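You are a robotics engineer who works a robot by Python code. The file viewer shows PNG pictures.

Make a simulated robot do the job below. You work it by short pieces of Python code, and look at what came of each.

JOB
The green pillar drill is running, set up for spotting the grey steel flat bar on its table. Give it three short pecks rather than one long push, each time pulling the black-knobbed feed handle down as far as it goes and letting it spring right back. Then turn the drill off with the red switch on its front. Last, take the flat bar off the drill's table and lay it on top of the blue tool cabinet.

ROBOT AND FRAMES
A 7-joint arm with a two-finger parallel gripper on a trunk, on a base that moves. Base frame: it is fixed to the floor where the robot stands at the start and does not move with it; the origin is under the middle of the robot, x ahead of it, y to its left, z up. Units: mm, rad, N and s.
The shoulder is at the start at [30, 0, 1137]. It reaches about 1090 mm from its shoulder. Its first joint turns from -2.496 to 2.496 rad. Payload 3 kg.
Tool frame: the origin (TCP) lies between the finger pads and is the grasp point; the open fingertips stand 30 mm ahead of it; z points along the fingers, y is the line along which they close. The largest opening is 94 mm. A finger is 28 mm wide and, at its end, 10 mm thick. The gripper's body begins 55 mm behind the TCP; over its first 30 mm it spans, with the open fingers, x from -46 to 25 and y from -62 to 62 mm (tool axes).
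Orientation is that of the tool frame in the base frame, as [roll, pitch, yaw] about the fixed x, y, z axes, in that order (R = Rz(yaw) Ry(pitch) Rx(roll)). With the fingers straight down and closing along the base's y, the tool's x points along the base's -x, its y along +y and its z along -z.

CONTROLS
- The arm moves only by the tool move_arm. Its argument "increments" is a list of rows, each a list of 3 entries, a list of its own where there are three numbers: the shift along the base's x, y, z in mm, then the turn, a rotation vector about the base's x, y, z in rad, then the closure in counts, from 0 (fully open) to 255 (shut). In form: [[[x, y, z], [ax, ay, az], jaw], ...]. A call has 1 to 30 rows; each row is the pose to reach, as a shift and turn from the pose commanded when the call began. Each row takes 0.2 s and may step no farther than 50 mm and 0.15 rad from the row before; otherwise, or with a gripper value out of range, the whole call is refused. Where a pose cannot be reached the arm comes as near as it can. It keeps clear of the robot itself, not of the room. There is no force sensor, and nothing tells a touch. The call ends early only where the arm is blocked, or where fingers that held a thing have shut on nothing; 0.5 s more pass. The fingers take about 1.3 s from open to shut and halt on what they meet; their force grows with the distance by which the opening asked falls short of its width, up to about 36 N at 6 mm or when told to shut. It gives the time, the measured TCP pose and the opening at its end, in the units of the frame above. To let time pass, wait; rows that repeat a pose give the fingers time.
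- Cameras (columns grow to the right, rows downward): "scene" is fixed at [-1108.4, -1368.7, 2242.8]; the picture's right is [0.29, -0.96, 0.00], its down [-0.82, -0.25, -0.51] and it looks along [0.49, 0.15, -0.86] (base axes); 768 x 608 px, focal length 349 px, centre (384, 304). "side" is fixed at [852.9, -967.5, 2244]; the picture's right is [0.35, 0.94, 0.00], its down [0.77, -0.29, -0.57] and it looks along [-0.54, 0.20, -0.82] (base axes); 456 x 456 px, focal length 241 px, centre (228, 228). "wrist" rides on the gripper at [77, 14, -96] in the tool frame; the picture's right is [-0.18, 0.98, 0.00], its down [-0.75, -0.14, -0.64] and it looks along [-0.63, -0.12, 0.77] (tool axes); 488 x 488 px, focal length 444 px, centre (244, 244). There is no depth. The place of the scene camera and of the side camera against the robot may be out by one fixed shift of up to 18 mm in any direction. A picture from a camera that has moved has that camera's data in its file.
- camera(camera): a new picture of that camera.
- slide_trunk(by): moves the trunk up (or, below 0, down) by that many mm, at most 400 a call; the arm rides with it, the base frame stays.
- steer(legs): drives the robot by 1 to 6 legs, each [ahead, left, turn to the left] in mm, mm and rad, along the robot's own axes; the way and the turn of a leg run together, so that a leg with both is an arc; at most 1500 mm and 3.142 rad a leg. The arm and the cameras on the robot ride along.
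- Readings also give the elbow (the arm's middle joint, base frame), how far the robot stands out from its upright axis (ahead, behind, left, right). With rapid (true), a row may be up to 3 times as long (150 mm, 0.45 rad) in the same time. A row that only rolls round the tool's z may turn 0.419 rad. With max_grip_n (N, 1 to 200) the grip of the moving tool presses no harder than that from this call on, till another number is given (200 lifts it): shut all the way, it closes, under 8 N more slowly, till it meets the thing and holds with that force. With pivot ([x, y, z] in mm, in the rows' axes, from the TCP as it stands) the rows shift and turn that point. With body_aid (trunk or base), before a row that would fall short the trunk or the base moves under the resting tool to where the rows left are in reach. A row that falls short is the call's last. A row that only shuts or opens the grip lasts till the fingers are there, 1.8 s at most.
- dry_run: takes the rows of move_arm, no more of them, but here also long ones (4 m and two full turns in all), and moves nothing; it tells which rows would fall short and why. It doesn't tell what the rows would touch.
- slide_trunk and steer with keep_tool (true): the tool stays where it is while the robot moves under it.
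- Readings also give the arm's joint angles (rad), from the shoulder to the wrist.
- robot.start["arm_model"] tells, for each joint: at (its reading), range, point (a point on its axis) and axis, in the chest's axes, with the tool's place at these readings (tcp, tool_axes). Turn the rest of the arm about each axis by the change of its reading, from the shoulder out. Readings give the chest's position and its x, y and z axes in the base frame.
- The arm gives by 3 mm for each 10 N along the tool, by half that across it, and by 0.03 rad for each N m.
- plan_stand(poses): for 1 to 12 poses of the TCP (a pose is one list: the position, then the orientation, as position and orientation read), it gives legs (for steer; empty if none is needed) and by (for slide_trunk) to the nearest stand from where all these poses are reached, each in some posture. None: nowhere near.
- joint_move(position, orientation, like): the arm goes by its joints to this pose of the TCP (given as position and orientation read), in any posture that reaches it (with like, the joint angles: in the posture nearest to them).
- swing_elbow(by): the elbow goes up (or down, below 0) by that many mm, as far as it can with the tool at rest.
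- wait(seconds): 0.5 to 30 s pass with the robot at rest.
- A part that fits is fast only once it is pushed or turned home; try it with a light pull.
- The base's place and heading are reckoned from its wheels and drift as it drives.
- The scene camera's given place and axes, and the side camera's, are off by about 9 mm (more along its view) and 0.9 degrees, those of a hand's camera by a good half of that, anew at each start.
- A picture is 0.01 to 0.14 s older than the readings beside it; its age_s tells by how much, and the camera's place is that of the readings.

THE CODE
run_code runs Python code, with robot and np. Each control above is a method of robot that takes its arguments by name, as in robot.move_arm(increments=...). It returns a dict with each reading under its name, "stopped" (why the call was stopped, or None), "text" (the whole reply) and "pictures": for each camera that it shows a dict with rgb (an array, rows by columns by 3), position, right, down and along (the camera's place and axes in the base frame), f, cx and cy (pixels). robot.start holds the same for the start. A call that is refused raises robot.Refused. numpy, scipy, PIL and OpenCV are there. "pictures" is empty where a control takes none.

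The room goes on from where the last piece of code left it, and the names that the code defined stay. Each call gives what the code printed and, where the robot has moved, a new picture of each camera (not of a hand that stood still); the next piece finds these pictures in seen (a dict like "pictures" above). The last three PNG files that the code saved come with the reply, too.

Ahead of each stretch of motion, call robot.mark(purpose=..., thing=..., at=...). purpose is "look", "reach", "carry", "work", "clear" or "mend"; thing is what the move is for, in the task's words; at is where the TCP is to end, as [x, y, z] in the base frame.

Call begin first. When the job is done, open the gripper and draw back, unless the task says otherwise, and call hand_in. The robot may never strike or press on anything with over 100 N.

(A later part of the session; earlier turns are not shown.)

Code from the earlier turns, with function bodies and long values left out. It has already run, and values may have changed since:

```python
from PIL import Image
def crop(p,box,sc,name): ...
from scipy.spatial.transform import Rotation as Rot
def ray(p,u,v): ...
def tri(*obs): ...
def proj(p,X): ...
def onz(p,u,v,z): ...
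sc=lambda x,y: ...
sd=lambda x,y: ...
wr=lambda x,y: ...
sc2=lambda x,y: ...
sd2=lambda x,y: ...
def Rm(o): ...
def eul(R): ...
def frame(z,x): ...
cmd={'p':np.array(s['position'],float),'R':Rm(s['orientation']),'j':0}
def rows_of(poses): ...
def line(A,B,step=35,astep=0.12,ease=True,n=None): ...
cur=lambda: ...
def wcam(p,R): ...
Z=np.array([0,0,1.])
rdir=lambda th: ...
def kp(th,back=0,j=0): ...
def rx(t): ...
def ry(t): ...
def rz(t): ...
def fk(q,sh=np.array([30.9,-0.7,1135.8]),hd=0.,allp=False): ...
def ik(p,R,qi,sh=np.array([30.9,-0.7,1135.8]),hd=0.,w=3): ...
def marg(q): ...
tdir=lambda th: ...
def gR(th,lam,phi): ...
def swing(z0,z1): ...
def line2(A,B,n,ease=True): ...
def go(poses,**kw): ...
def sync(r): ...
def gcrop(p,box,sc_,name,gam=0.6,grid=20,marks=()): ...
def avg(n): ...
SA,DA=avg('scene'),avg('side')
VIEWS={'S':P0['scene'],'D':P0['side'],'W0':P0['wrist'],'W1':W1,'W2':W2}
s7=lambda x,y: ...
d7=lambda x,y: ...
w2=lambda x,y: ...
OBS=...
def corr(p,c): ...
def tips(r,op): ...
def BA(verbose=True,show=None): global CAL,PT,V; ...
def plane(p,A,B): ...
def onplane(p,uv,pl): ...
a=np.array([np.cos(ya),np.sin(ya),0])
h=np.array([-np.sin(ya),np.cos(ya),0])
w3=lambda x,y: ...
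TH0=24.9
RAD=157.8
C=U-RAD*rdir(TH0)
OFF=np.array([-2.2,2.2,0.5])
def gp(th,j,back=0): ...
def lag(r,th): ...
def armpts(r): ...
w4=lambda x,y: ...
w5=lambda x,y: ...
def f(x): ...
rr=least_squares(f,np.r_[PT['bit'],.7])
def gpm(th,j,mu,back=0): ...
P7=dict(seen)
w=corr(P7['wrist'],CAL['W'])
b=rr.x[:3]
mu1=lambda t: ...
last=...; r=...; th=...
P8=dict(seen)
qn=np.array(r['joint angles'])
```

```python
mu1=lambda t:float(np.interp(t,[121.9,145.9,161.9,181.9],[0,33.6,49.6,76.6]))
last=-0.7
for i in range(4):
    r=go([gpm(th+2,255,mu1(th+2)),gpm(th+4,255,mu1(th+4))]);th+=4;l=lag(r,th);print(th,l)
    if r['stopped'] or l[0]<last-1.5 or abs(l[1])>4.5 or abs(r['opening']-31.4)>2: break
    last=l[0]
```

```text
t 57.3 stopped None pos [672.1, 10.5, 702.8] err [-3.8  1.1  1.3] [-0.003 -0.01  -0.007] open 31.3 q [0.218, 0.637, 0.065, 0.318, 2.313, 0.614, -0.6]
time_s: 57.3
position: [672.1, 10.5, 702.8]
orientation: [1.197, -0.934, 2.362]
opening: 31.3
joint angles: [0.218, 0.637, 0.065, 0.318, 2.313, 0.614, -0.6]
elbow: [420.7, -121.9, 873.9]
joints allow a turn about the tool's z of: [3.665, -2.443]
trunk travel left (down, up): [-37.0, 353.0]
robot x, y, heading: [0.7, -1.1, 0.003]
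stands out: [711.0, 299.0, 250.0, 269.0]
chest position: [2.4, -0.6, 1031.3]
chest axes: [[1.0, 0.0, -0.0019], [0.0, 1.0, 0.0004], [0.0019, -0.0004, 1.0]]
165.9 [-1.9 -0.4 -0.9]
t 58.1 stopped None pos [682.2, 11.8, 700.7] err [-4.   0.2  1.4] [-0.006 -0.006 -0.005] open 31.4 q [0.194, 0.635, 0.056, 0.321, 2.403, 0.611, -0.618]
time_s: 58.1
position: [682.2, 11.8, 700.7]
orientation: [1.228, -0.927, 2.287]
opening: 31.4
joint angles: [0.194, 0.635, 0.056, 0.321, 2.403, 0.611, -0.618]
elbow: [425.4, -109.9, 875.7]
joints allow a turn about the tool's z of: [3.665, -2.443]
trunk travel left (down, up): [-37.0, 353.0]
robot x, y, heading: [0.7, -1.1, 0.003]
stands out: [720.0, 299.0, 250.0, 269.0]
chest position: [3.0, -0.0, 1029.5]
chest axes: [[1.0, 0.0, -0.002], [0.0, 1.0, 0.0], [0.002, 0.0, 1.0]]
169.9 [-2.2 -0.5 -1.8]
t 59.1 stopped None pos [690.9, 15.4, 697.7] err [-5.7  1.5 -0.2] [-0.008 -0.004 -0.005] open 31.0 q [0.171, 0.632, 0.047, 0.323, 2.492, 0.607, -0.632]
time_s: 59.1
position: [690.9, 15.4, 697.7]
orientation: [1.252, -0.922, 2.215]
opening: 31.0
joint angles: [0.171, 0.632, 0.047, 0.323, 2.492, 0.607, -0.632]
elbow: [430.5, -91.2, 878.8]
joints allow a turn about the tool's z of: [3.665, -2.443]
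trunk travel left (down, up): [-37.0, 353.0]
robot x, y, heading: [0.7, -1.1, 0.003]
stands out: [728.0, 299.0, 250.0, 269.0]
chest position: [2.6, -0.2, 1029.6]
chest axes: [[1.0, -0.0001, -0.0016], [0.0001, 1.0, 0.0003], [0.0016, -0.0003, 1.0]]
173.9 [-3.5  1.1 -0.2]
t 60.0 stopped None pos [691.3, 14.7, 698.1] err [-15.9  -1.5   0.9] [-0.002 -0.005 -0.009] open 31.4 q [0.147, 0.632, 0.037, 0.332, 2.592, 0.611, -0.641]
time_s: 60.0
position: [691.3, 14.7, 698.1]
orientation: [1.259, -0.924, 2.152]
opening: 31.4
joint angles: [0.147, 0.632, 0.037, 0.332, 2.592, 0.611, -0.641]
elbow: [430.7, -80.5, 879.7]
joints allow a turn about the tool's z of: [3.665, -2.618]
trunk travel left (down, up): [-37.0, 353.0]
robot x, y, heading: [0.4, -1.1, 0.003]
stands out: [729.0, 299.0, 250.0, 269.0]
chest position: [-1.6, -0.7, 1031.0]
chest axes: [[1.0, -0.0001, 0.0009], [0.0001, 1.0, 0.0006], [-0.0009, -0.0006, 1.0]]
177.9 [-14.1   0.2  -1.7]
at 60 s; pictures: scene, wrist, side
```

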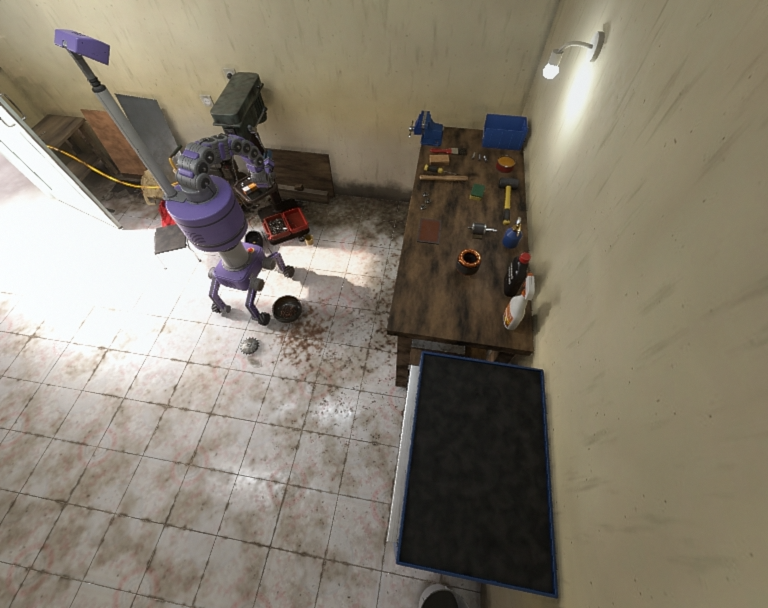

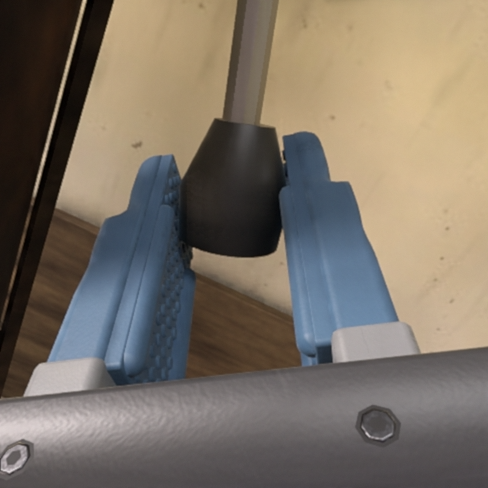

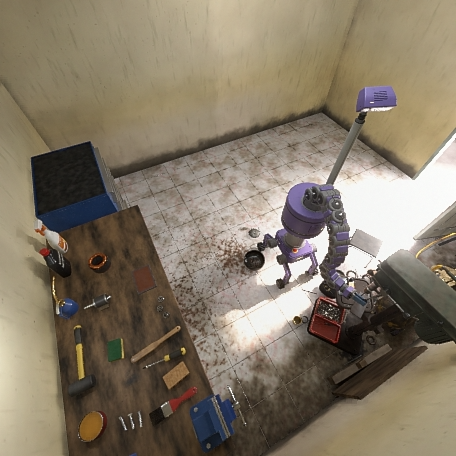

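```python
from scipy.interpolate import PchipInterpolator
mu2=PchipInterpolator([TH0,50,75,100,122,146,162,174,177.9],[0,0.5,4,12,22,38,52,66,71.2])
def arc(t0,t1,n):
    v=np.ones(n);v[0]=v[-1]=.4;v[1]=v[-2]=.8
    return t0+(t1-t0)*np.cumsum(v)/v.sum()
def up_path(t0):
    return [gpm(t,255 if t>134 else 114,float(mu2(t)),float(np.interp(t,[TH0,40,85,110],[0,6,6,0]))) for t in arc(t0,TH0,20)]
def chk(path):
    pp=[cur()]+path
    return max(np.linalg.norm(B[0]-A[0]) for A,B in zip(pp,pp[1:])),max(Rot.from_matrix(B[1]@A[1].T).magnitude() for A,B in zip(pp,pp[1:]))
path=up_path(th);print(chk(path))
d=robot.dry_run(increments=rows_of(path));print(d['text'])
if 'would fall short' not in d['text']:
    robot.mark(purpose='work',thing='black-knobbed feed handle',at=path[-1][0].round().tolist())
    r=go(path);th=TH0;print(lag(r,th))
```

```text
(np.float64(25.211267555904243), 0.14238688323703116)
every row is in reach
t 66.9 stopped None pos [657.0, 4.0, 1014.0] err [-0.5  0.9  2.3] [-0.     0.007  0.003] open 52.3 q [0.628, 0.265, -0.286, 0.283, 1.166, 0.429, 2.236]
[-2.1  1.  -1.5]
at 67 s; pictures: scene, wrist, side
```

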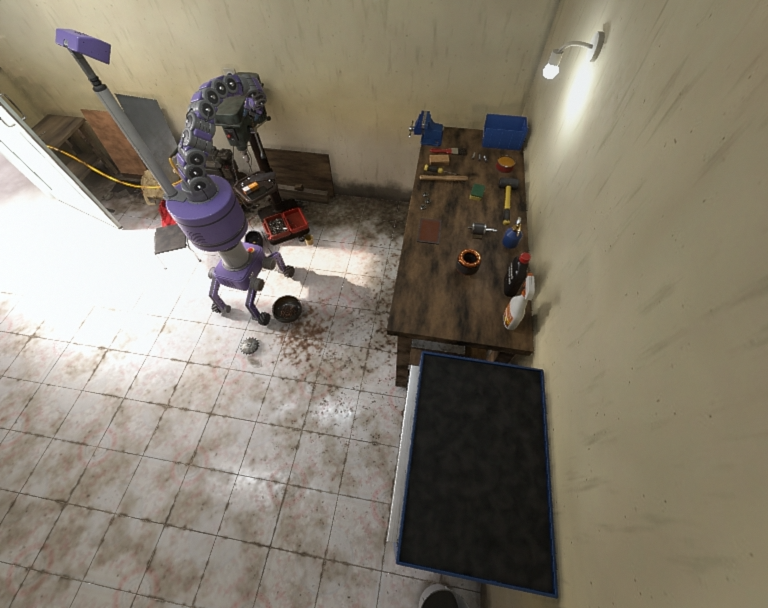

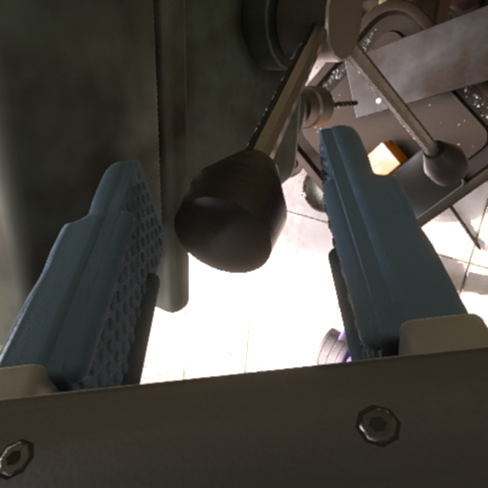

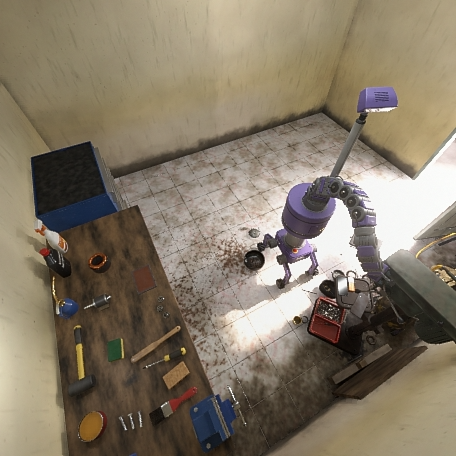

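```python
P9=dict(seen);TH1=175.6
def peck():
    global r,PB
    down=[gpm(TH0,255,0)]+[gpm(t,255,float(mu2(t))) for t in list(arc(TH0,TH1-2,20))+[TH1]]
    print(chk(down))
    d=robot.dry_run(increments=rows_of(down)) if first else {'text':''};print(d['text'])
    if 'would fall short' in d['text']: return False
    robot.mark(purpose='work',thing='black-knobbed feed handle',at=down[-1][0].round().tolist())
    r=go(down);l=lag(r,TH1);print('bottom',l)
    return (not r['stopped']) and l[0]<-4 and r['opening']>28
first=True
ok=peck()
if ok:
    PB=robot.camera(camera='wrist')['pictures']['wrist']
    path=up_path(TH1);robot.mark(purpose='work',thing='black-knobbed feed handle',at=path[-1][0].round().tolist())
    r=go(path);print(lag(r,TH0));Image.fromarray(PB['rgb']).save('a.png')
```

```text
(np.float64(23.864615225088787), 0.1384445431914432)
every row is in reach
t 74.5 stopped None pos [690.4, 14.8, 699.7] err [-10.7  -0.1   2.2] [-0.005 -0.002  0.001] open 31.2 q [0.248, 0.632, -0.01, 0.326, 2.534, 0.6, -0.661]
time_s: 74.5
position: [690.4, 14.8, 699.7]
orientation: [1.258, -0.924, 2.193]
opening: 31.2
joint angles: [0.248, 0.632, -0.01, 0.326, 2.534, 0.6, -0.661]
elbow: [429.4, -95.2, 879.3]
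joints allow a turn about the tool's z of: [3.665, -2.443]
trunk travel left (down, up): [-37.0, 353.0]
robot x, y, heading: [0.5, -1.2, 0.003]
stands out: [728.0, 299.0, 250.0, 269.0]
chest position: [-0.7, 0.1, 1030.1]
chest axes: [[1.0, -0.0002, 0.0001], [0.0002, 1.0, 0.0004], [-0.0001, -0.0004, 1.0]]
bottom [-8.9 -1.  -1. ]
t 79.5 stopped None pos [657.1, 4.4, 1013.0] err [-0.4  1.3  1.3] [-0.001  0.008  0.001] open 51.5 q [0.641, 0.265, -0.297, 0.279, 1.178, 0.429, 2.243]
[-1.8  0.  -1.2]
at 80 s; pictures: scene, wrist, side, a.png
```

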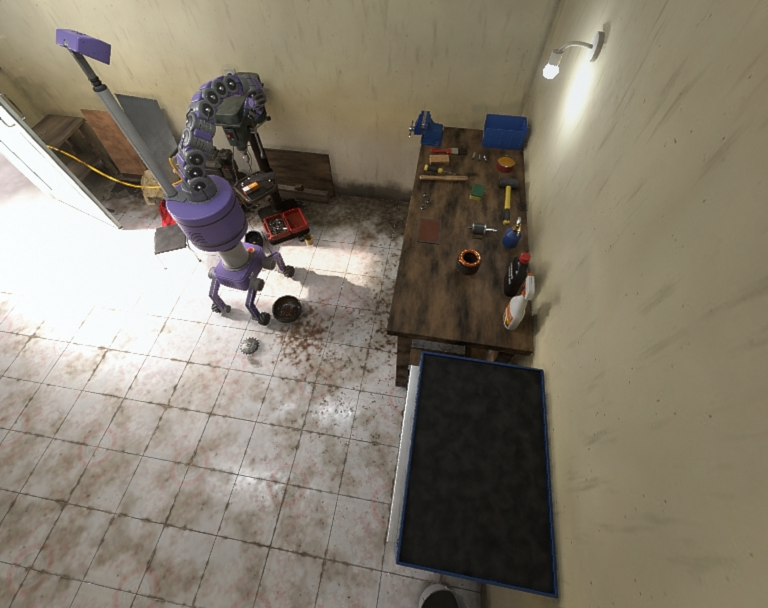

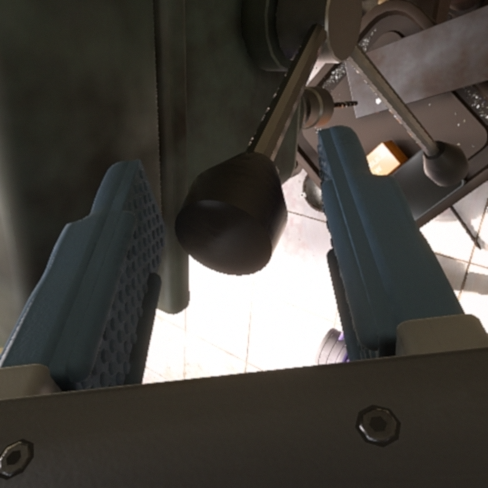

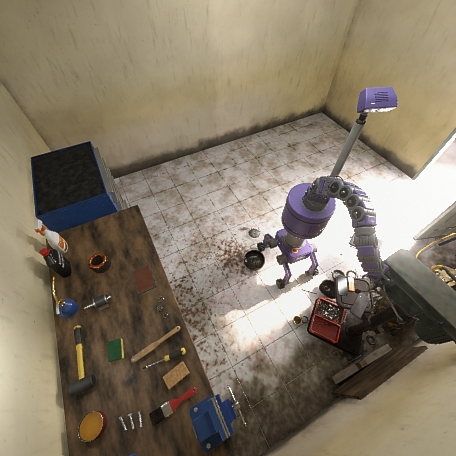

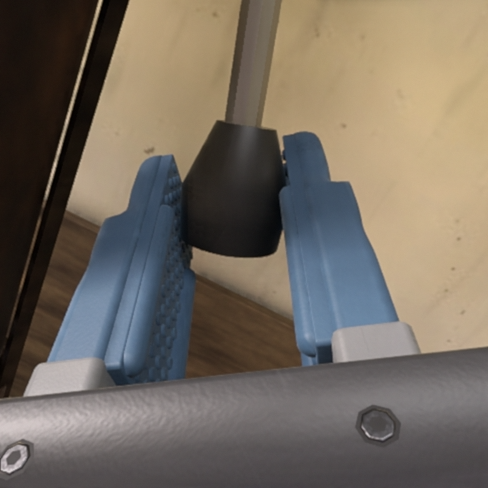

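```python
P10=dict(seen)
b0=np.array([643.1,152.4,0]);
def loc(X): X=np.array(X)-b0;return np.array([X@a,X@h,X[2]]).round(1)
print('spot',onz(corr(P10['wrist'],CAL['W']),378.5,101.5,498))
SW=onplane(V['S'],s7(62,42),(h,b0));print('switch',SW,loc(SW))
print('OFF',onplane(V['S'],s7(92,65),(h,b0)),onplane(V['W5'],(36,123),(h,b0)),tri((V['S'],*s7(92,65)),(V['W5'],36,123)))
print('lip front',loc(onz(V['W2'],200,181,971)),loc(onz(V['W2'],150,175,971)),loc(onz(V['W3'],175,308,971)))
print('box corner',tri((V['W2'],233,139),(V['W5'],92,146)))
print('cover front top',loc(onz(V['W2'],0,167,1020)),loc(onz(V['W2'],70,185,1020)))
def dirv(yaw,pitch): yaw,pitch=np.radians([yaw,pitch]);return np.array([np.cos(pitch)*np.cos(yaw),np.cos(pitch)*np.sin(yaw),-np.sin(pitch)])
sh=np.array([30,-1,945.])
p,R,_=gpm(118,0,20);q118,e=ik(p,R,np.array([.4,.52,.08,.38,1.7,.55,-.3]),sh);print(p,R[:,2],R[:,0],q118)
for yaw,pitch in ((10,30),(10,45),(30,15),(30,30),(45,15),(45,30),(30,45)):
    z=dirv(yaw,pitch);q=q118.copy();out=[]
    for pp,RR,_ in line2((p,R,0),(SW-z*120,frame(z,Z),0),10): q,e=ik(pp,RR,q,sh)
    out.append((q.round(2),round(e,1)))
    for dd in (90,60,25): q,e=ik(SW-z*dd,frame(z,Z),q,sh)
    print(yaw,pitch,out,q.round(2),round(e,1))
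```

```text
spot [641.9 154.8 498. ]
switch [550.45115249 138.55353697 911.62542333] [-93.7   0.  911.6]
OFF [579.59022676 142.90840079 869.3824396 ] [578.14552433 142.69248857 872.59235132] (array([577.2, 140.6, 872.5]), [1.0, 1.0])
lip front [-72.7 -85.1 971. ] [-76.4 -40.1 971. ] [-70.  -86.1 971. ]
box corner (array([584.9, 113.6, 862.1]), [1.5, 1.5])
cover front top [ -79.9   63.8 1020. ] [ -77.9  -20.9 1020. ]
[577.66498971  -8.3172291  783.22840416] [0.75322996 0.65754256 0.01680522] [-0.17231181  0.17260126  0.96980279] [ 0.44106711  0.50135912  0.11304769  0.45033722  1.7542735   0.53449484 -0.41128266]
10 30 [(array([-0.45,  0.09, -0.3 ,  0.65,  2.86,  0.13,  0.96]), np.float64(78.5))] [-0.35  0.17 -0.63  0.64  2.86  0.28  1.53] 48.3
10 45 [(array([-0.37,  0.06, -0.17,  0.65,  2.86,  0.11,  0.67]), np.float64(21.7))] [-0.33  0.16 -0.49  0.63  2.86  0.24  1.25] 0.3
30 15 [(array([ 0.49,  0.31,  0.2 ,  0.65,  1.72,  0.39, -0.36]), np.float64(68.9))] [ 0.14  0.31  0.33  0.65  2.14  0.38 -0.59] 24.3
30 30 [(array([0.21, 0.13, 0.1 , 0.65, 2.04, 0.23, 0.2 ]), np.float64(56.2))] [ 0.    0.21  0.14  0.65  2.58  0.31 -0.26] 12.5
45 15 [(array([ 0.52,  0.27,  0.15,  0.65,  1.69,  0.37, -0.28]), np.float64(13.8))] [ 0.21  0.29  0.23  0.62  1.96  0.37 -0.37] 0.0
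45 30 [(array([0.36, 0.16, 0.11, 0.65, 1.83, 0.28, 0.05]), np.float64(11.0))] [ 0.12  0.22  0.13  0.62  2.15  0.29 -0.14] 0.0
30 45 [(array([-0.  ,  0.07,  0.05,  0.65,  2.31,  0.14,  0.31]), np.float64(11.4))] [-0.11  0.16 -0.    0.62  2.63  0.21  0.13] 0.0
at 80 s; pictures: none, as the robot has not moved
```

```python
print(proj(V['W2'],SW),proj(V['W4'],SW),proj(V['W5'],SW))
gcrop(V['W2'],(130,110,260,210),9,'a.png',0.7,10,[proj(V['W2'],SW)])
gcrop(V['W5'],(0,0,150,200),6,'b.png',0.6,10)
gcrop(SA,(215,120,245,150),30,'c.png',0.7,5)
print(tri((V['W2'],167,180),(V['S'],*s7(62,42))))
```

```text
[170.01653191 175.95879557] [ 93.25232895 259.18170419] [-74.43407145  84.82872059]
(array([547.8, 137.1, 914.5]), [1.3, 1.3])
at 80 s; pictures: a.png, b.png, c.png
```

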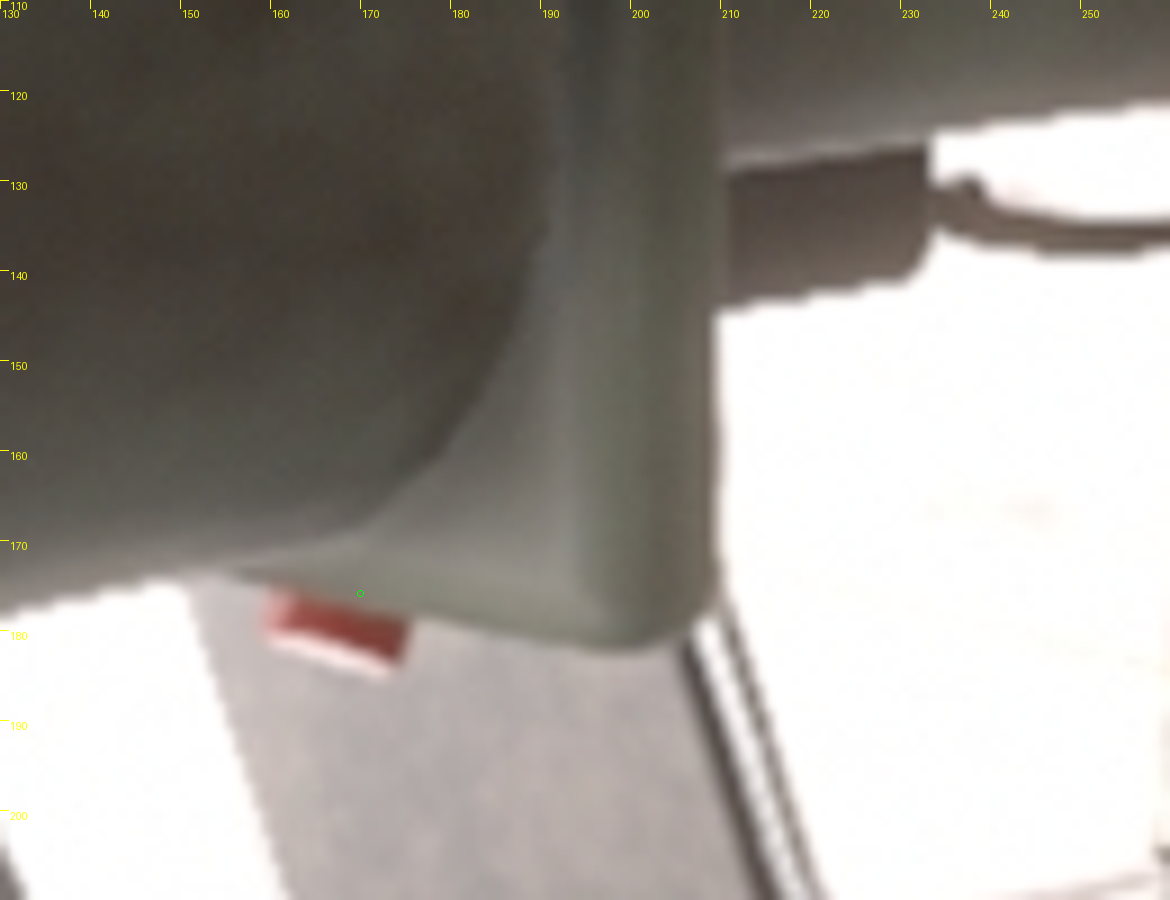

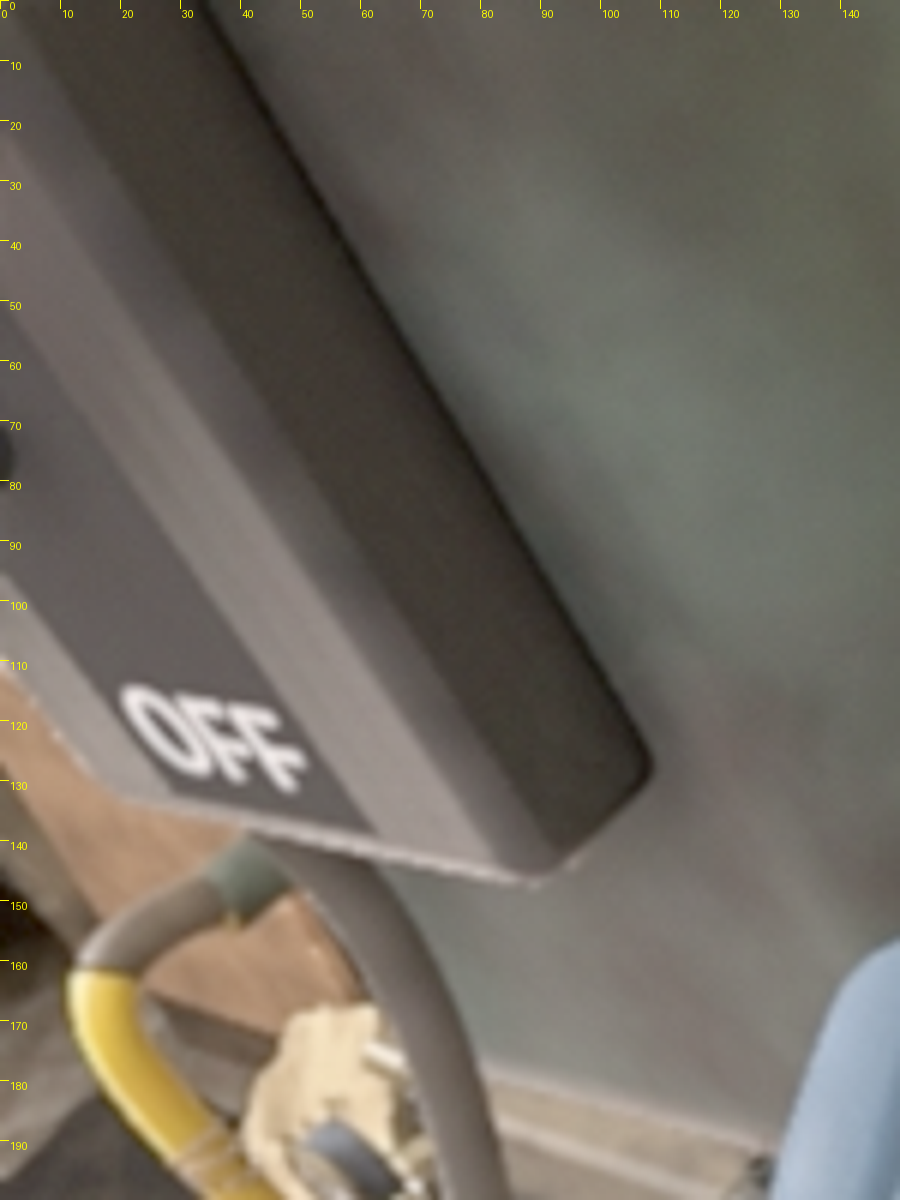

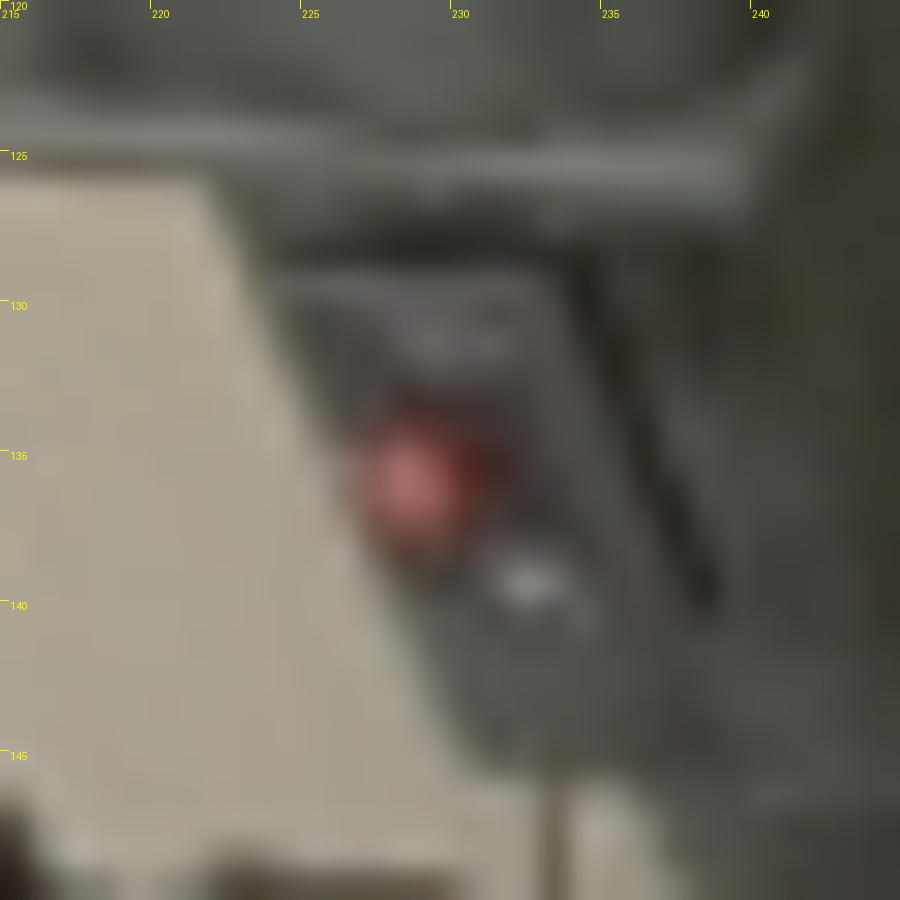

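```python
SW=np.array([549,138,913.]);zs=dirv(45,20);Rs=frame(zs,Z);ps_=SW-zs*92+Z*5
def bez(P,t):
    P=[np.array(x,float) for x in P]
    while len(P)>1:P=[A+(B-A)*t for A,B in zip(P,P[1:])]
    return P[0]
ts=[172,165,157,149,141,133,125,117]
leave=[gpm(t,255 if t>134 else 114,float(mu2(t))) for t in ts]
A=leave[-1];N=9
for i,(p,R,j) in enumerate(line2(A,(ps_,Rs,114),N)):
    t=(i+1)/N;t=1-(1-t)**1.3
    leave.append((bez([A[0],A[0]-tdir(117)*35-A[1][:,2]*30,[500,0,900],ps_],t),R,114 if i<5 else 255))
q=np.array([0.248,0.632,-0.01,0.326,2.534,0.6,-0.661]);emax=0
for p,R,j in leave:
    q,e=ik(p,R,q,sh);emax=max(e,emax);tip=p+30*R[:,2]-C;print(p.round(),q.round(2),round(e,1),'tip r,h',np.hypot(tip@a,tip[2]).round(),(tip@h).round())
if emax<3:
    first=False;ok=peck()
    if ok:
        PB=robot.camera(camera='wrist')['pictures']['wrist'];print(chk(leave))
        robot.mark(purpose='reach',thing='red switch',at=ps_.round().tolist())
        r=go(leave);Image.fromarray(PB['rgb']).save('a.png')
```

```text
[692.  13. 699.] [ 0.26  0.64 -0.    0.31  2.47  0.59 -0.63] 0.0 tip r,h 154.0 1.0
[673.   9. 702.] [ 0.32  0.63  0.    0.32  2.33  0.6  -0.61] 0.0 tip r,h 152.0 3.0
[653.   5. 710.] [ 0.37  0.62  0.01  0.33  2.2   0.59 -0.59] 0.0 tip r,h 150.0 4.0
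[634.   2. 720.] [ 0.42  0.6   0.01  0.35  2.09  0.59 -0.57] 0.0 tip r,h 149.0 4.0
[617.  -2. 733.] [ 0.46  0.58  0.    0.38  2.01  0.58 -0.54] 0.0 tip r,h 147.0 5.0
[601.  -4. 749.] [ 0.5   0.56  0.    0.4   1.94  0.57 -0.51] 0.0 tip r,h 146.0 5.0
[587.  -7. 766.] [ 0.53  0.53 -0.    0.43  1.9   0.56 -0.46] 0.0 tip r,h 146.0 6.0
[576.  -9. 786.] [ 0.55  0.5  -0.    0.46  1.87  0.55 -0.4 ] 0.0 tip r,h 145.0 6.0
[560. -15. 802.] [ 0.59  0.47 -0.01  0.48  1.84  0.54 -0.41] 0.0 tip r,h 154.0 2.0
[545. -15. 822.] [ 0.61  0.44 -0.01  0.51  1.83  0.53 -0.41] 0.0 tip r,h 162.0 5.0
[531. -10. 844.] [ 0.61  0.41 -0.01  0.54  1.83  0.51 -0.4 ] 0.0 tip r,h 172.0 12.0
[519.   0. 867.] [ 0.6   0.37 -0.01  0.57  1.84  0.5  -0.38] 0.0 tip r,h 182.0 23.0
[509.  14. 889.] [ 0.57  0.33 -0.01  0.6   1.87  0.49 -0.35] 0.0 tip r,h 192.0 38.0
[501.  30. 909.] [ 0.53  0.3  -0.    0.62  1.9   0.47 -0.31] 0.0 tip r,h 201.0 55.0
[495.  47. 927.] [ 0.48  0.26  0.    0.64  1.94  0.45 -0.26] 0.0 tip r,h 209.0 74.0
[490.  64. 941.] [ 0.43  0.25  0.15  0.65  1.83  0.36 -0.28] 6.0 tip r,h 215.0 91.0
[488.  77. 949.] [ 0.39  0.23  0.17  0.65  1.83  0.33 -0.22] 10.7 tip r,h 219.0 104.0
at 80 s; pictures: none, as the robot has not moved
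```

```python
zs=dirv(52,24);Rs=frame(zs,Z);ps_=SW-zs*85+Z*3
leave=[gpm(t,255 if t>134 else 114,float(mu2(t))) for t in ts]
for i,(p,R,j) in enumerate(line2(A,(ps_,Rs,114),N)):
    t=(i+1)/N;t=1-(1-t)**1.3
    leave.append((bez([A[0],A[0]-tdir(117)*30-A[1][:,2]*45,[495,-15,880],ps_],t),R,114 if i<5 else 255))
q=np.array([0.248,0.632,-0.01,0.326,2.534,0.6,-0.661]);emax=0
for p,R,j in leave:
    q,e=ik(p,R,q,sh);emax=max(e,emax)
print(q.round(2),emax)
if emax<3:
    first=False;ok=peck()
    if ok:
        PB=robot.camera(camera='wrist')['pictures']['wrist'];print(chk(leave))
        robot.mark(purpose='reach',thing='red switch',at=ps_.round().tolist())
        r=go(leave);Image.fromarray(PB['rgb']).save('a.png')
```

```text
[ 0.36  0.21 -0.03  0.62  1.89  0.4   0.04] 0.012470793421733961
(np.float64(23.864615225088787), 0.1384445431914432)

t 85.5 stopped None pos [691.2, 14.8, 700.3] err [-9.9 -0.1  2.8] [-0.009 -0.005 -0.003] open 31.2 q [0.305, 0.632, -0.047, 0.325, 2.548, 0.593, -0.681]
time_s: 85.5
position: [691.2, 14.8, 700.3]
orientation: [1.258, -0.919, 2.189]
opening: 31.2
joint angles: [0.305, 0.632, -0.047, 0.325, 2.548, 0.593, -0.681]
elbow: [427.0, -100.7, 877.0]
joints allow a turn about the tool's z of: [3.665, -2.443]
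trunk travel left (down, up): [-37.0, 353.0]
robot x, y, heading: [0.5, -1.3, 0.003]
stands out: [729.0, 299.0, 250.0, 269.0]
chest position: [-1.3, -0.9, 1028.7]
chest axes: [[1.0, -0.0002, 0.0004], [0.0002, 1.0, 0.0004], [-0.0004, -0.0004, 1.0]]
bottom [-8.1 -1.7 -1.1]
(np.float64(28.21931800018004), 0.08944988391025113)
t 90.8 stopped None pos [499.2, 76.5, 951.6] err [-2.  -0.3  1. ] [-0.001 -0.     0.001] open 0.0 q [0.365, 0.208, 0.037, 0.623, 1.819, 0.363, 0.005]
at 91 s; pictures: scene, wrist, side, a.png
```

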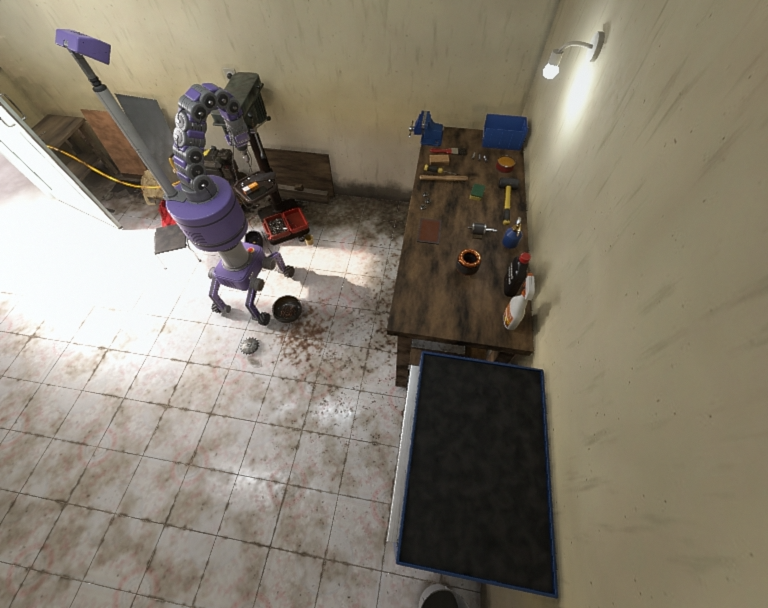

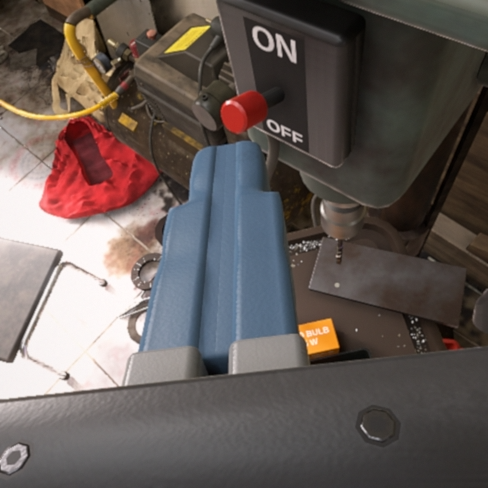

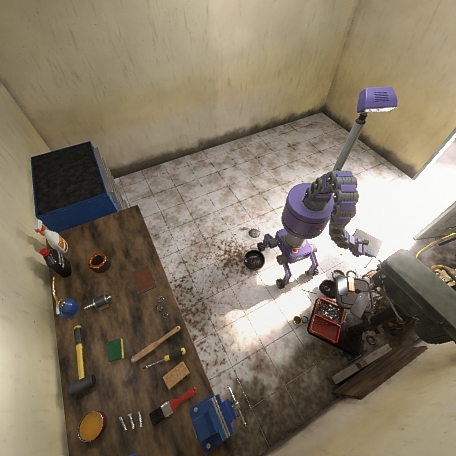

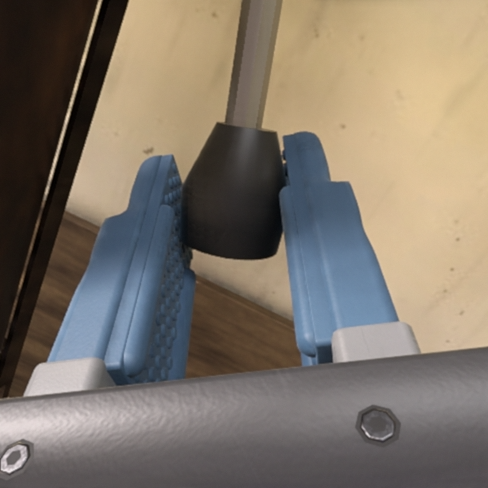

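```python
P11=dict(seen);W7=P11['wrist'];VIEWS['W7']=W7;w=corr(W7,CAL['W'])
gcrop(w,(190,0,380,190),6,'a.png',0.6,10,[proj(w,SW)])
gcrop(w,(280,190,488,370),6,'b.png',0.7,10,[proj(w,PT[k]) for k in('c1','c2','c3','c4')]+[proj(w,b)])
gcrop(P11['side'],(325,255,425,335),11,'c.png',0.7,10,[proj(V['D'],PT[k]) for k in('up','back','down')])
```

```text
at 91 s; pictures: a.png, b.png, c.png
```

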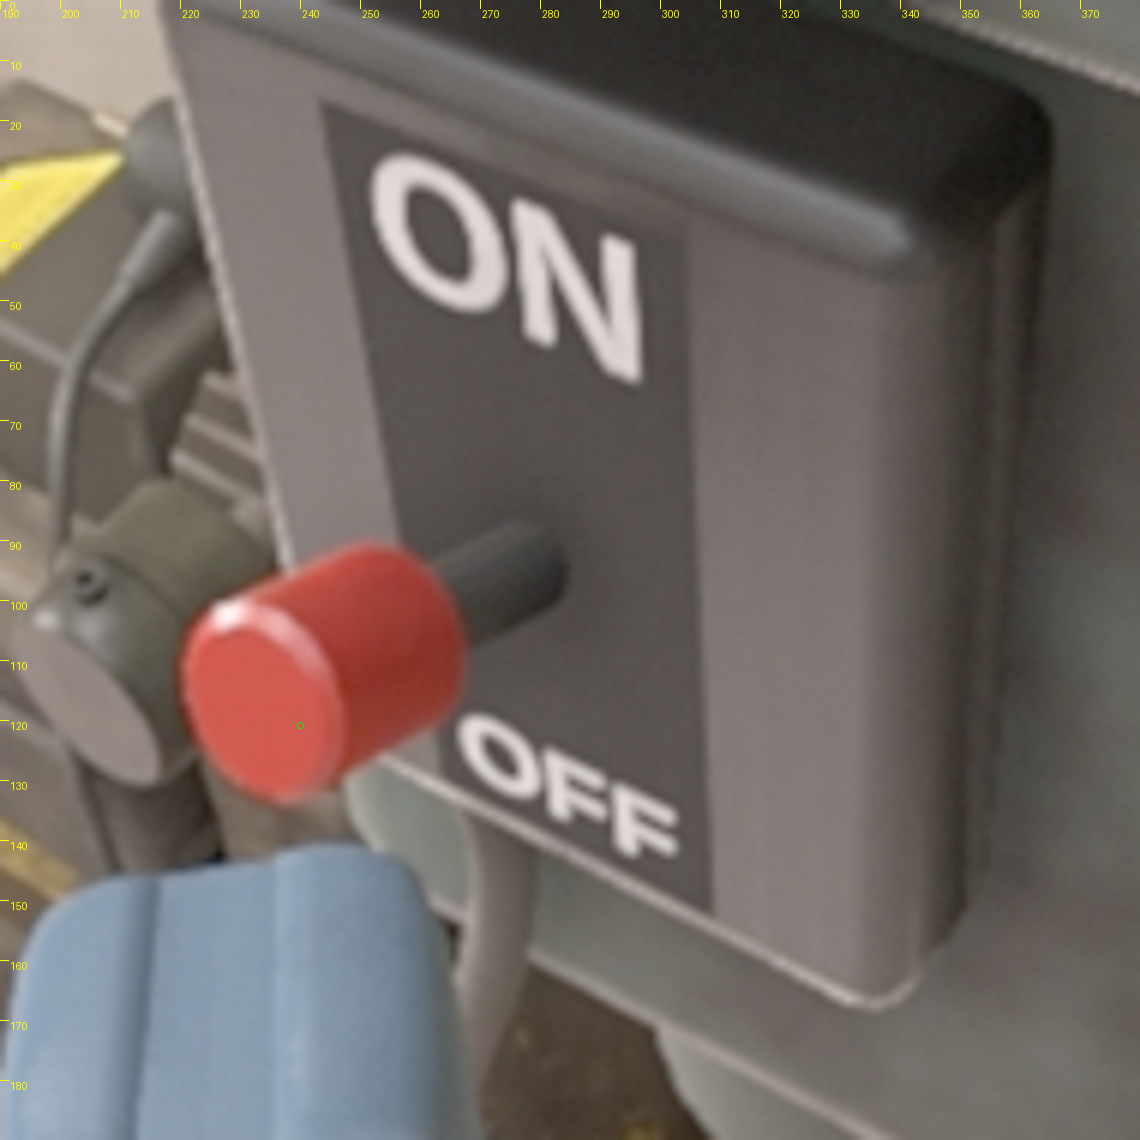

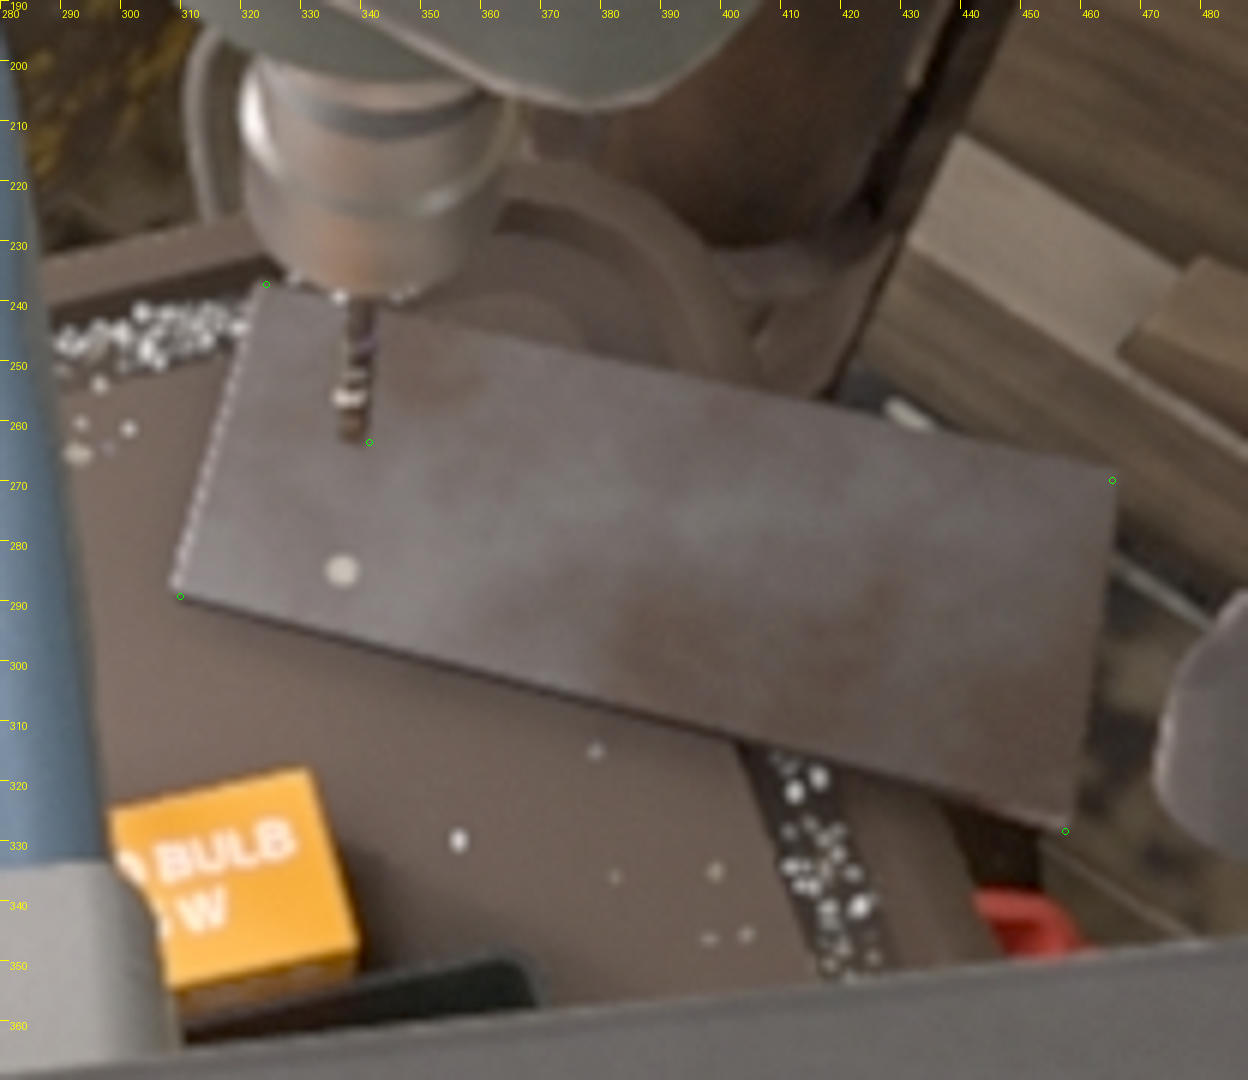

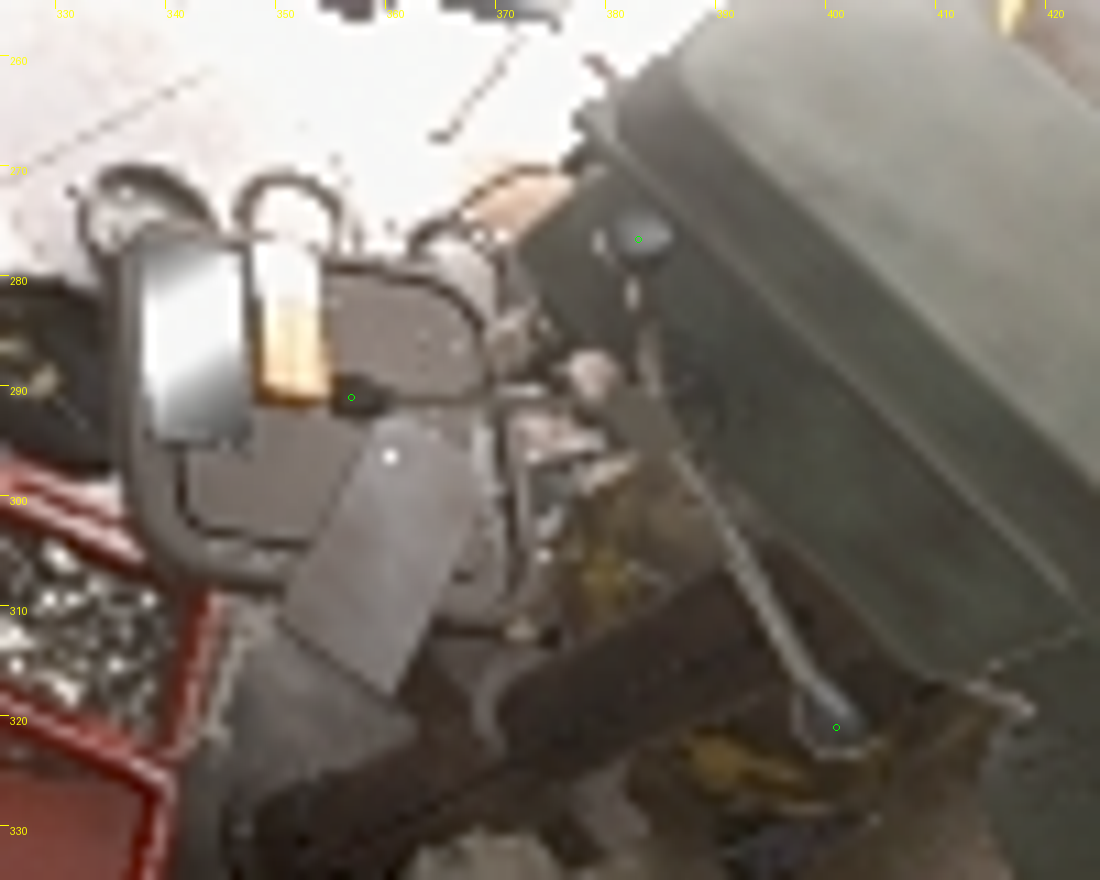

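```python
w7=lambda x,y:(280+x/6,190+y/6);w7a=lambda x,y:(190+x/6,y/6)
VIEWS['W10']=P10['wrist']
OBS['c1']['W7']=w7(1068,824);OBS['c2']['W7']=w7(1119,473);OBS['c3']['W7']=w7(170,589);OBS['c4']['W7']=w7(257,282)
OBS['spot']={'W7':w7(343,570),'W10':(378.5,101.5),'D':sd2(390,456)[1:]}
OBS['bit']={'W2':w2(630,271),'W3':w3(791,408),'W7':w7(352,441)}
OBS['O']={'W7':w7a(499,756),'W5':(165/6,732/6)}
OBS['lab']={'W7':w7a(714,916),'W5':(380/6,838/6)}
OBS['tip']={'W7':w7a(259,706),'W2':(167,182.5),'S':(215+408/30,120+486/30)}
BA(show=['up','c1','c2','c3','c4','bit','spot','O','lab','tip'])
print([np.linalg.norm(PT[i]-PT[j]).round(1) for i,j in(('c1','c2'),('c3','c4'),('c1','c3'),('c2','c4'))])
pan=(a,PT['O'])
for nm,uv in (('base',w7a(530,563)),('ON',w7a(508,268)),('OFF',w7a(568,785)),('tl',w7a(319,96)),('tr',w7a(688,225))): X=onplane(V['W7'],uv,pan);print(nm,X.round(1),loc(X))
PIV=onplane(V['W7'],w7a(530,563),pan)
for nm,uv in (('tip',w7a(259,706)),('capback',w7a(395,635))): X=onplane(V['W7'],uv,(h,PIV));print(nm,X.round(1),loc(X))
print(loc(PT['tip']))
print('cap dia',(PT['tip']-V['W7']['position'])@V['W7']['along']*34/1.04/444)
```

```text
S [ 0.0545 -2.5788  5.8954 -0.0006 -0.0097  0.0148  0.0013]
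D [-2.6832  9.7026 11.2906 -0.002   0.007   0.002   0.0004]
W [ 2.7737 -2.5089  8.409   0.003   0.0075 -0.0034 -0.0001]
[[3.2, -1.1], [3.6, 1.1], [0.2, -0.4], [0.1, 1.7], [2.6, -1.3], [3.0, 1.2], [-6.2, -1.1], [-4.0, 0.2]]
c1 [702.4  18.  498.4] [1.  0.8 3. ] {'W0': [0.1, -0.3], 'W1': [1.4, 0.6], 'W2': [-0.4, -0.9], 'D': [-0.6, -0.3], 'S': [0.6, 0.1], 'W4': [-0.1, 0.6], 'W7': [0.2, 0.4]}
c2 [772.1  56.6 494.8] [1.3 1.  3.6] {'W0': [-0.3, -0.4], 'W1': [0.5, -0.1], 'D': [0.2, 0.4], 'S': [0.1, -0.6], 'W4': [-0.1, -0.0], 'W7': [-0.0, 0.4]}
c3 [613.6 179.1 496.4] [0.9 1.7 3.5] {'W2': [0.7, -1.2], 'D': [0.4, -0.6], 'W3': [-0.5, -0.1], 'W5': [-0.7, 0.2], 'W7': [0.4, 0.8]}
up [ 658.5   13.8 1001.9] [0.5 0.8 1. ] {'W1': [-0.2, -0.9], 'W2': [1.2, -1.8], 'D': [-0.1, 0.1], 'S': [0.4, -0.3], 'W3': [-0.5, 0.4]}
c4 [681.1 217.3 497.7] [0.9 1.9 3.5] {'W2': [0.5, -1.1], 'W3': [-0.8, 0.5], 'W4': [-0.0, -0.2], 'W5': [-0.4, 0.3], 'W7': [0.5, 0.2]}
bit [642.1 155.6 570.3] [0.9 1.4 3.3] {'W2': [0.1, -1.0], 'W3': [-0.9, 0.2], 'W7': [0.2, 0.7]}
spot [642.  155.1 499.5] [1.1 1.6 4.3] {'W7': [0.3, 0.6], 'W10': [-0.6, -0.5], 'D': [-0.1, -0.1]}
O [577.5 154.3 870.9] [0.7 1.  0.9] {'W7': [-0.2, 0.3], 'W5': [0.2, -0.3]}
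lab [581.4 132.4 862.9] [0.7 1.  1. ] {'W7': [-0.3, 0.4], 'W5': [0.2, -0.5]}
tip [545.8 137.6 917.6] [0.6 1.  1.1] {'W7': [0.2, 0.4], 'W2': [-1.2, -0.2], 'S': [-0.2, -0.2]}
[np.float64(79.8), np.float64(77.6), np.float64(183.9), np.float64(184.6)]
base [578.4 147.7 897.9] [-64.6   4.9 897.9]
ON [578.7 146.3 926.3] [-64.6   3.5 926.3]
OFF [578.6 146.5 872.3] [-64.6   3.7 872.3]
tl [576.4 161.5 934.1] [-64.6  18.8 934.1]
tr [580.9 130.9 936. ] [-64.6 -12.  936. ]
tip [549.  143.3 910.8] [-94.4   4.9 910.8]
capback [563.1 145.4 904.6] [-80.2   4.9 904.6]
[-98.4  -0.3 917.6]
cap dia 13.250318265310598
at 91 s; pictures: none, as the robot has not moved
```

```python
OFF=np.array([-1.7,0.3,1.0])
R2=frame(dirv(44,24),Z)
def edge(aa,zz,R=R2,hh=3,j=255): return (b0+aa*a+hh*h+zz*Z-30*R[:,2]+14*R[:,0]-OFF,R,j)
E1=edge(-88,932);path=[]
for i,(p,R,j) in enumerate(line2(cur(),E1,5)):
    path.append((bez([cmd['p'],(cmd['p']+E1[0])/2+Z*12,E1[0]+Z*8,E1[0]],(i+1)/5),R,255))
path+=[edge(-88,z) for z in (923,915,908,901,896,892)]
q=np.array(r['joint angles']);emax=0
for p,R,j in path: q,e=ik(p,R,q,sh);emax=max(e,emax)
print(q.round(2),emax,chk(path))
d=robot.dry_run(increments=rows_of(path));print(d['text'])
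if 'would fall short' not in d['text']:
    robot.mark(purpose='work',thing='red switch',at=path[-1][0].round().tolist())
    r=go(path)
```

```text
[ 0.14  0.25  0.07  0.62  2.21  0.37 -0.14] 0.009819676774702133 (np.float64(20.32306118902293), 0.03329045018502607)
every row is in reach
t 95.7 stopped None pos [540.1, 129.2, 922.4] err [-1.6  2.2  6.4] [ 0.012 -0.013 -0.001] open 0.0 q [0.147, 0.244, 0.094, 0.623, 2.18, 0.368, -0.173]
time_s: 95.7
position: [540.1, 129.2, 922.4]
orientation: [3.14, -1.17, 0.768]
opening: 0.0
joint angles: [0.147, 0.244, 0.094, 0.623, 2.18, 0.368, -0.173]
elbow: [371.8, -79.5, 1236.2]
joints allow a turn about the tool's z of: [3.84, -3.316]
trunk travel left (down, up): [-37.0, 353.0]
robot x, y, heading: [0.9, -1.1, 0.003]
stands out: [570.0, 299.0, 250.0, 269.0]
chest position: [-0.6, 0.4, 1029.4]
chest axes: [[1.0, 0.0001, -0.0004], [-0.0001, 1.0, 0.0], [0.0004, 0.0, 1.0]]
at 96 s; pictures: scene, wrist, side
```

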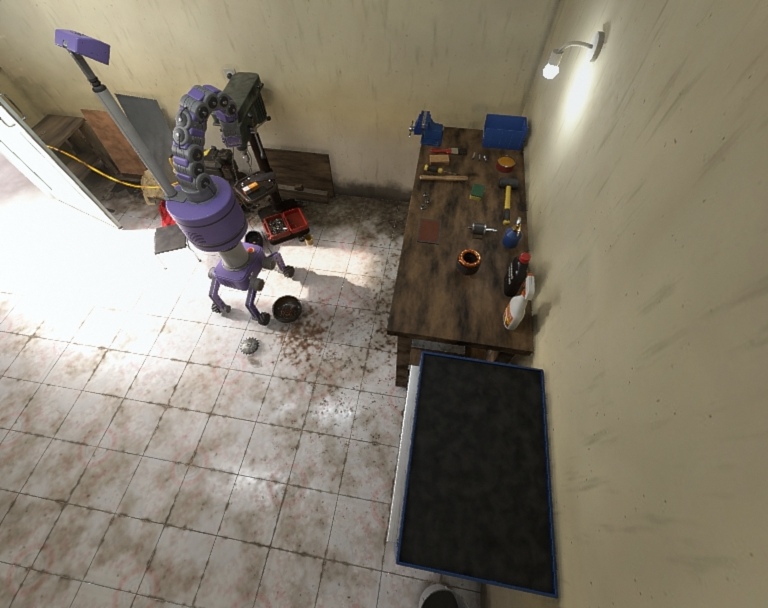

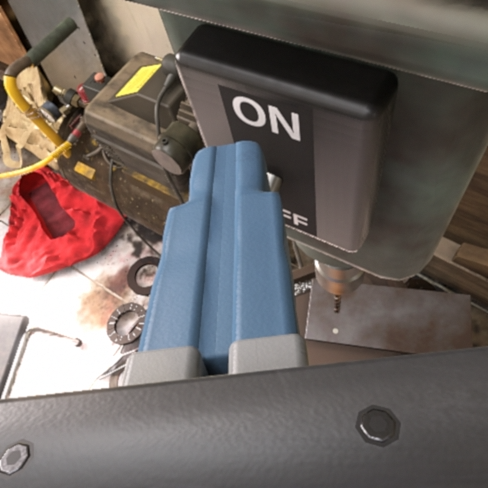

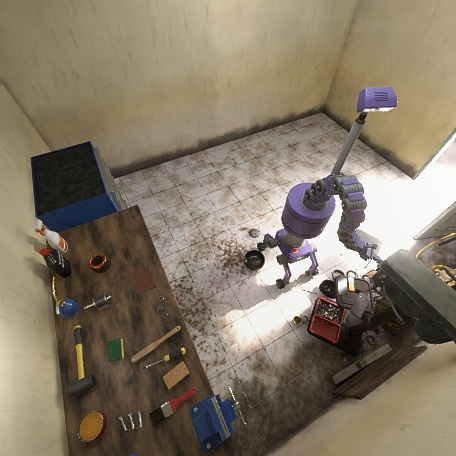

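```python
P12=dict(seen)
Rb=frame(dirv(54,28),Z);pb=np.array([503,80,950.])
path=[(bez([cmd['p'],cmd['p']+Z*14-R2[:,2]*8,pb],(i+1)/4),R,255) for i,(p,R,j) in enumerate(line2(cur(),(pb,Rb,255),4))]
robot.mark(purpose='clear',thing='red switch',at=pb.tolist())
r=go(path)
A1=robot.camera(camera='wrist')['pictures']['wrist'];A2=robot.camera(camera='wrist')['pictures']['wrist'];A3=robot.camera(camera='wrist')['pictures']['wrist']
w=corr(A3,CAL['W']);u,v=proj(w,PT['bit']+Z*40).astype(int)
im=np.concatenate([x['rgb'][v-45:v+30,u-30:u+30] for x in (A1,A2,A3)],1);Image.fromarray(im).resize((180*7,75*7),Image.BICUBIC).save('a.png')
```

```text
t 97.7 stopped None pos [501.6, 81.4, 951.1] err [-1.4  1.4  1.1] [-0.002  0.001 -0.002] open 0.0 q [0.328, 0.197, 0.044, 0.614, 1.78, 0.33, 0.079]
at 99 s; pictures: scene, wrist, side, a.png
```

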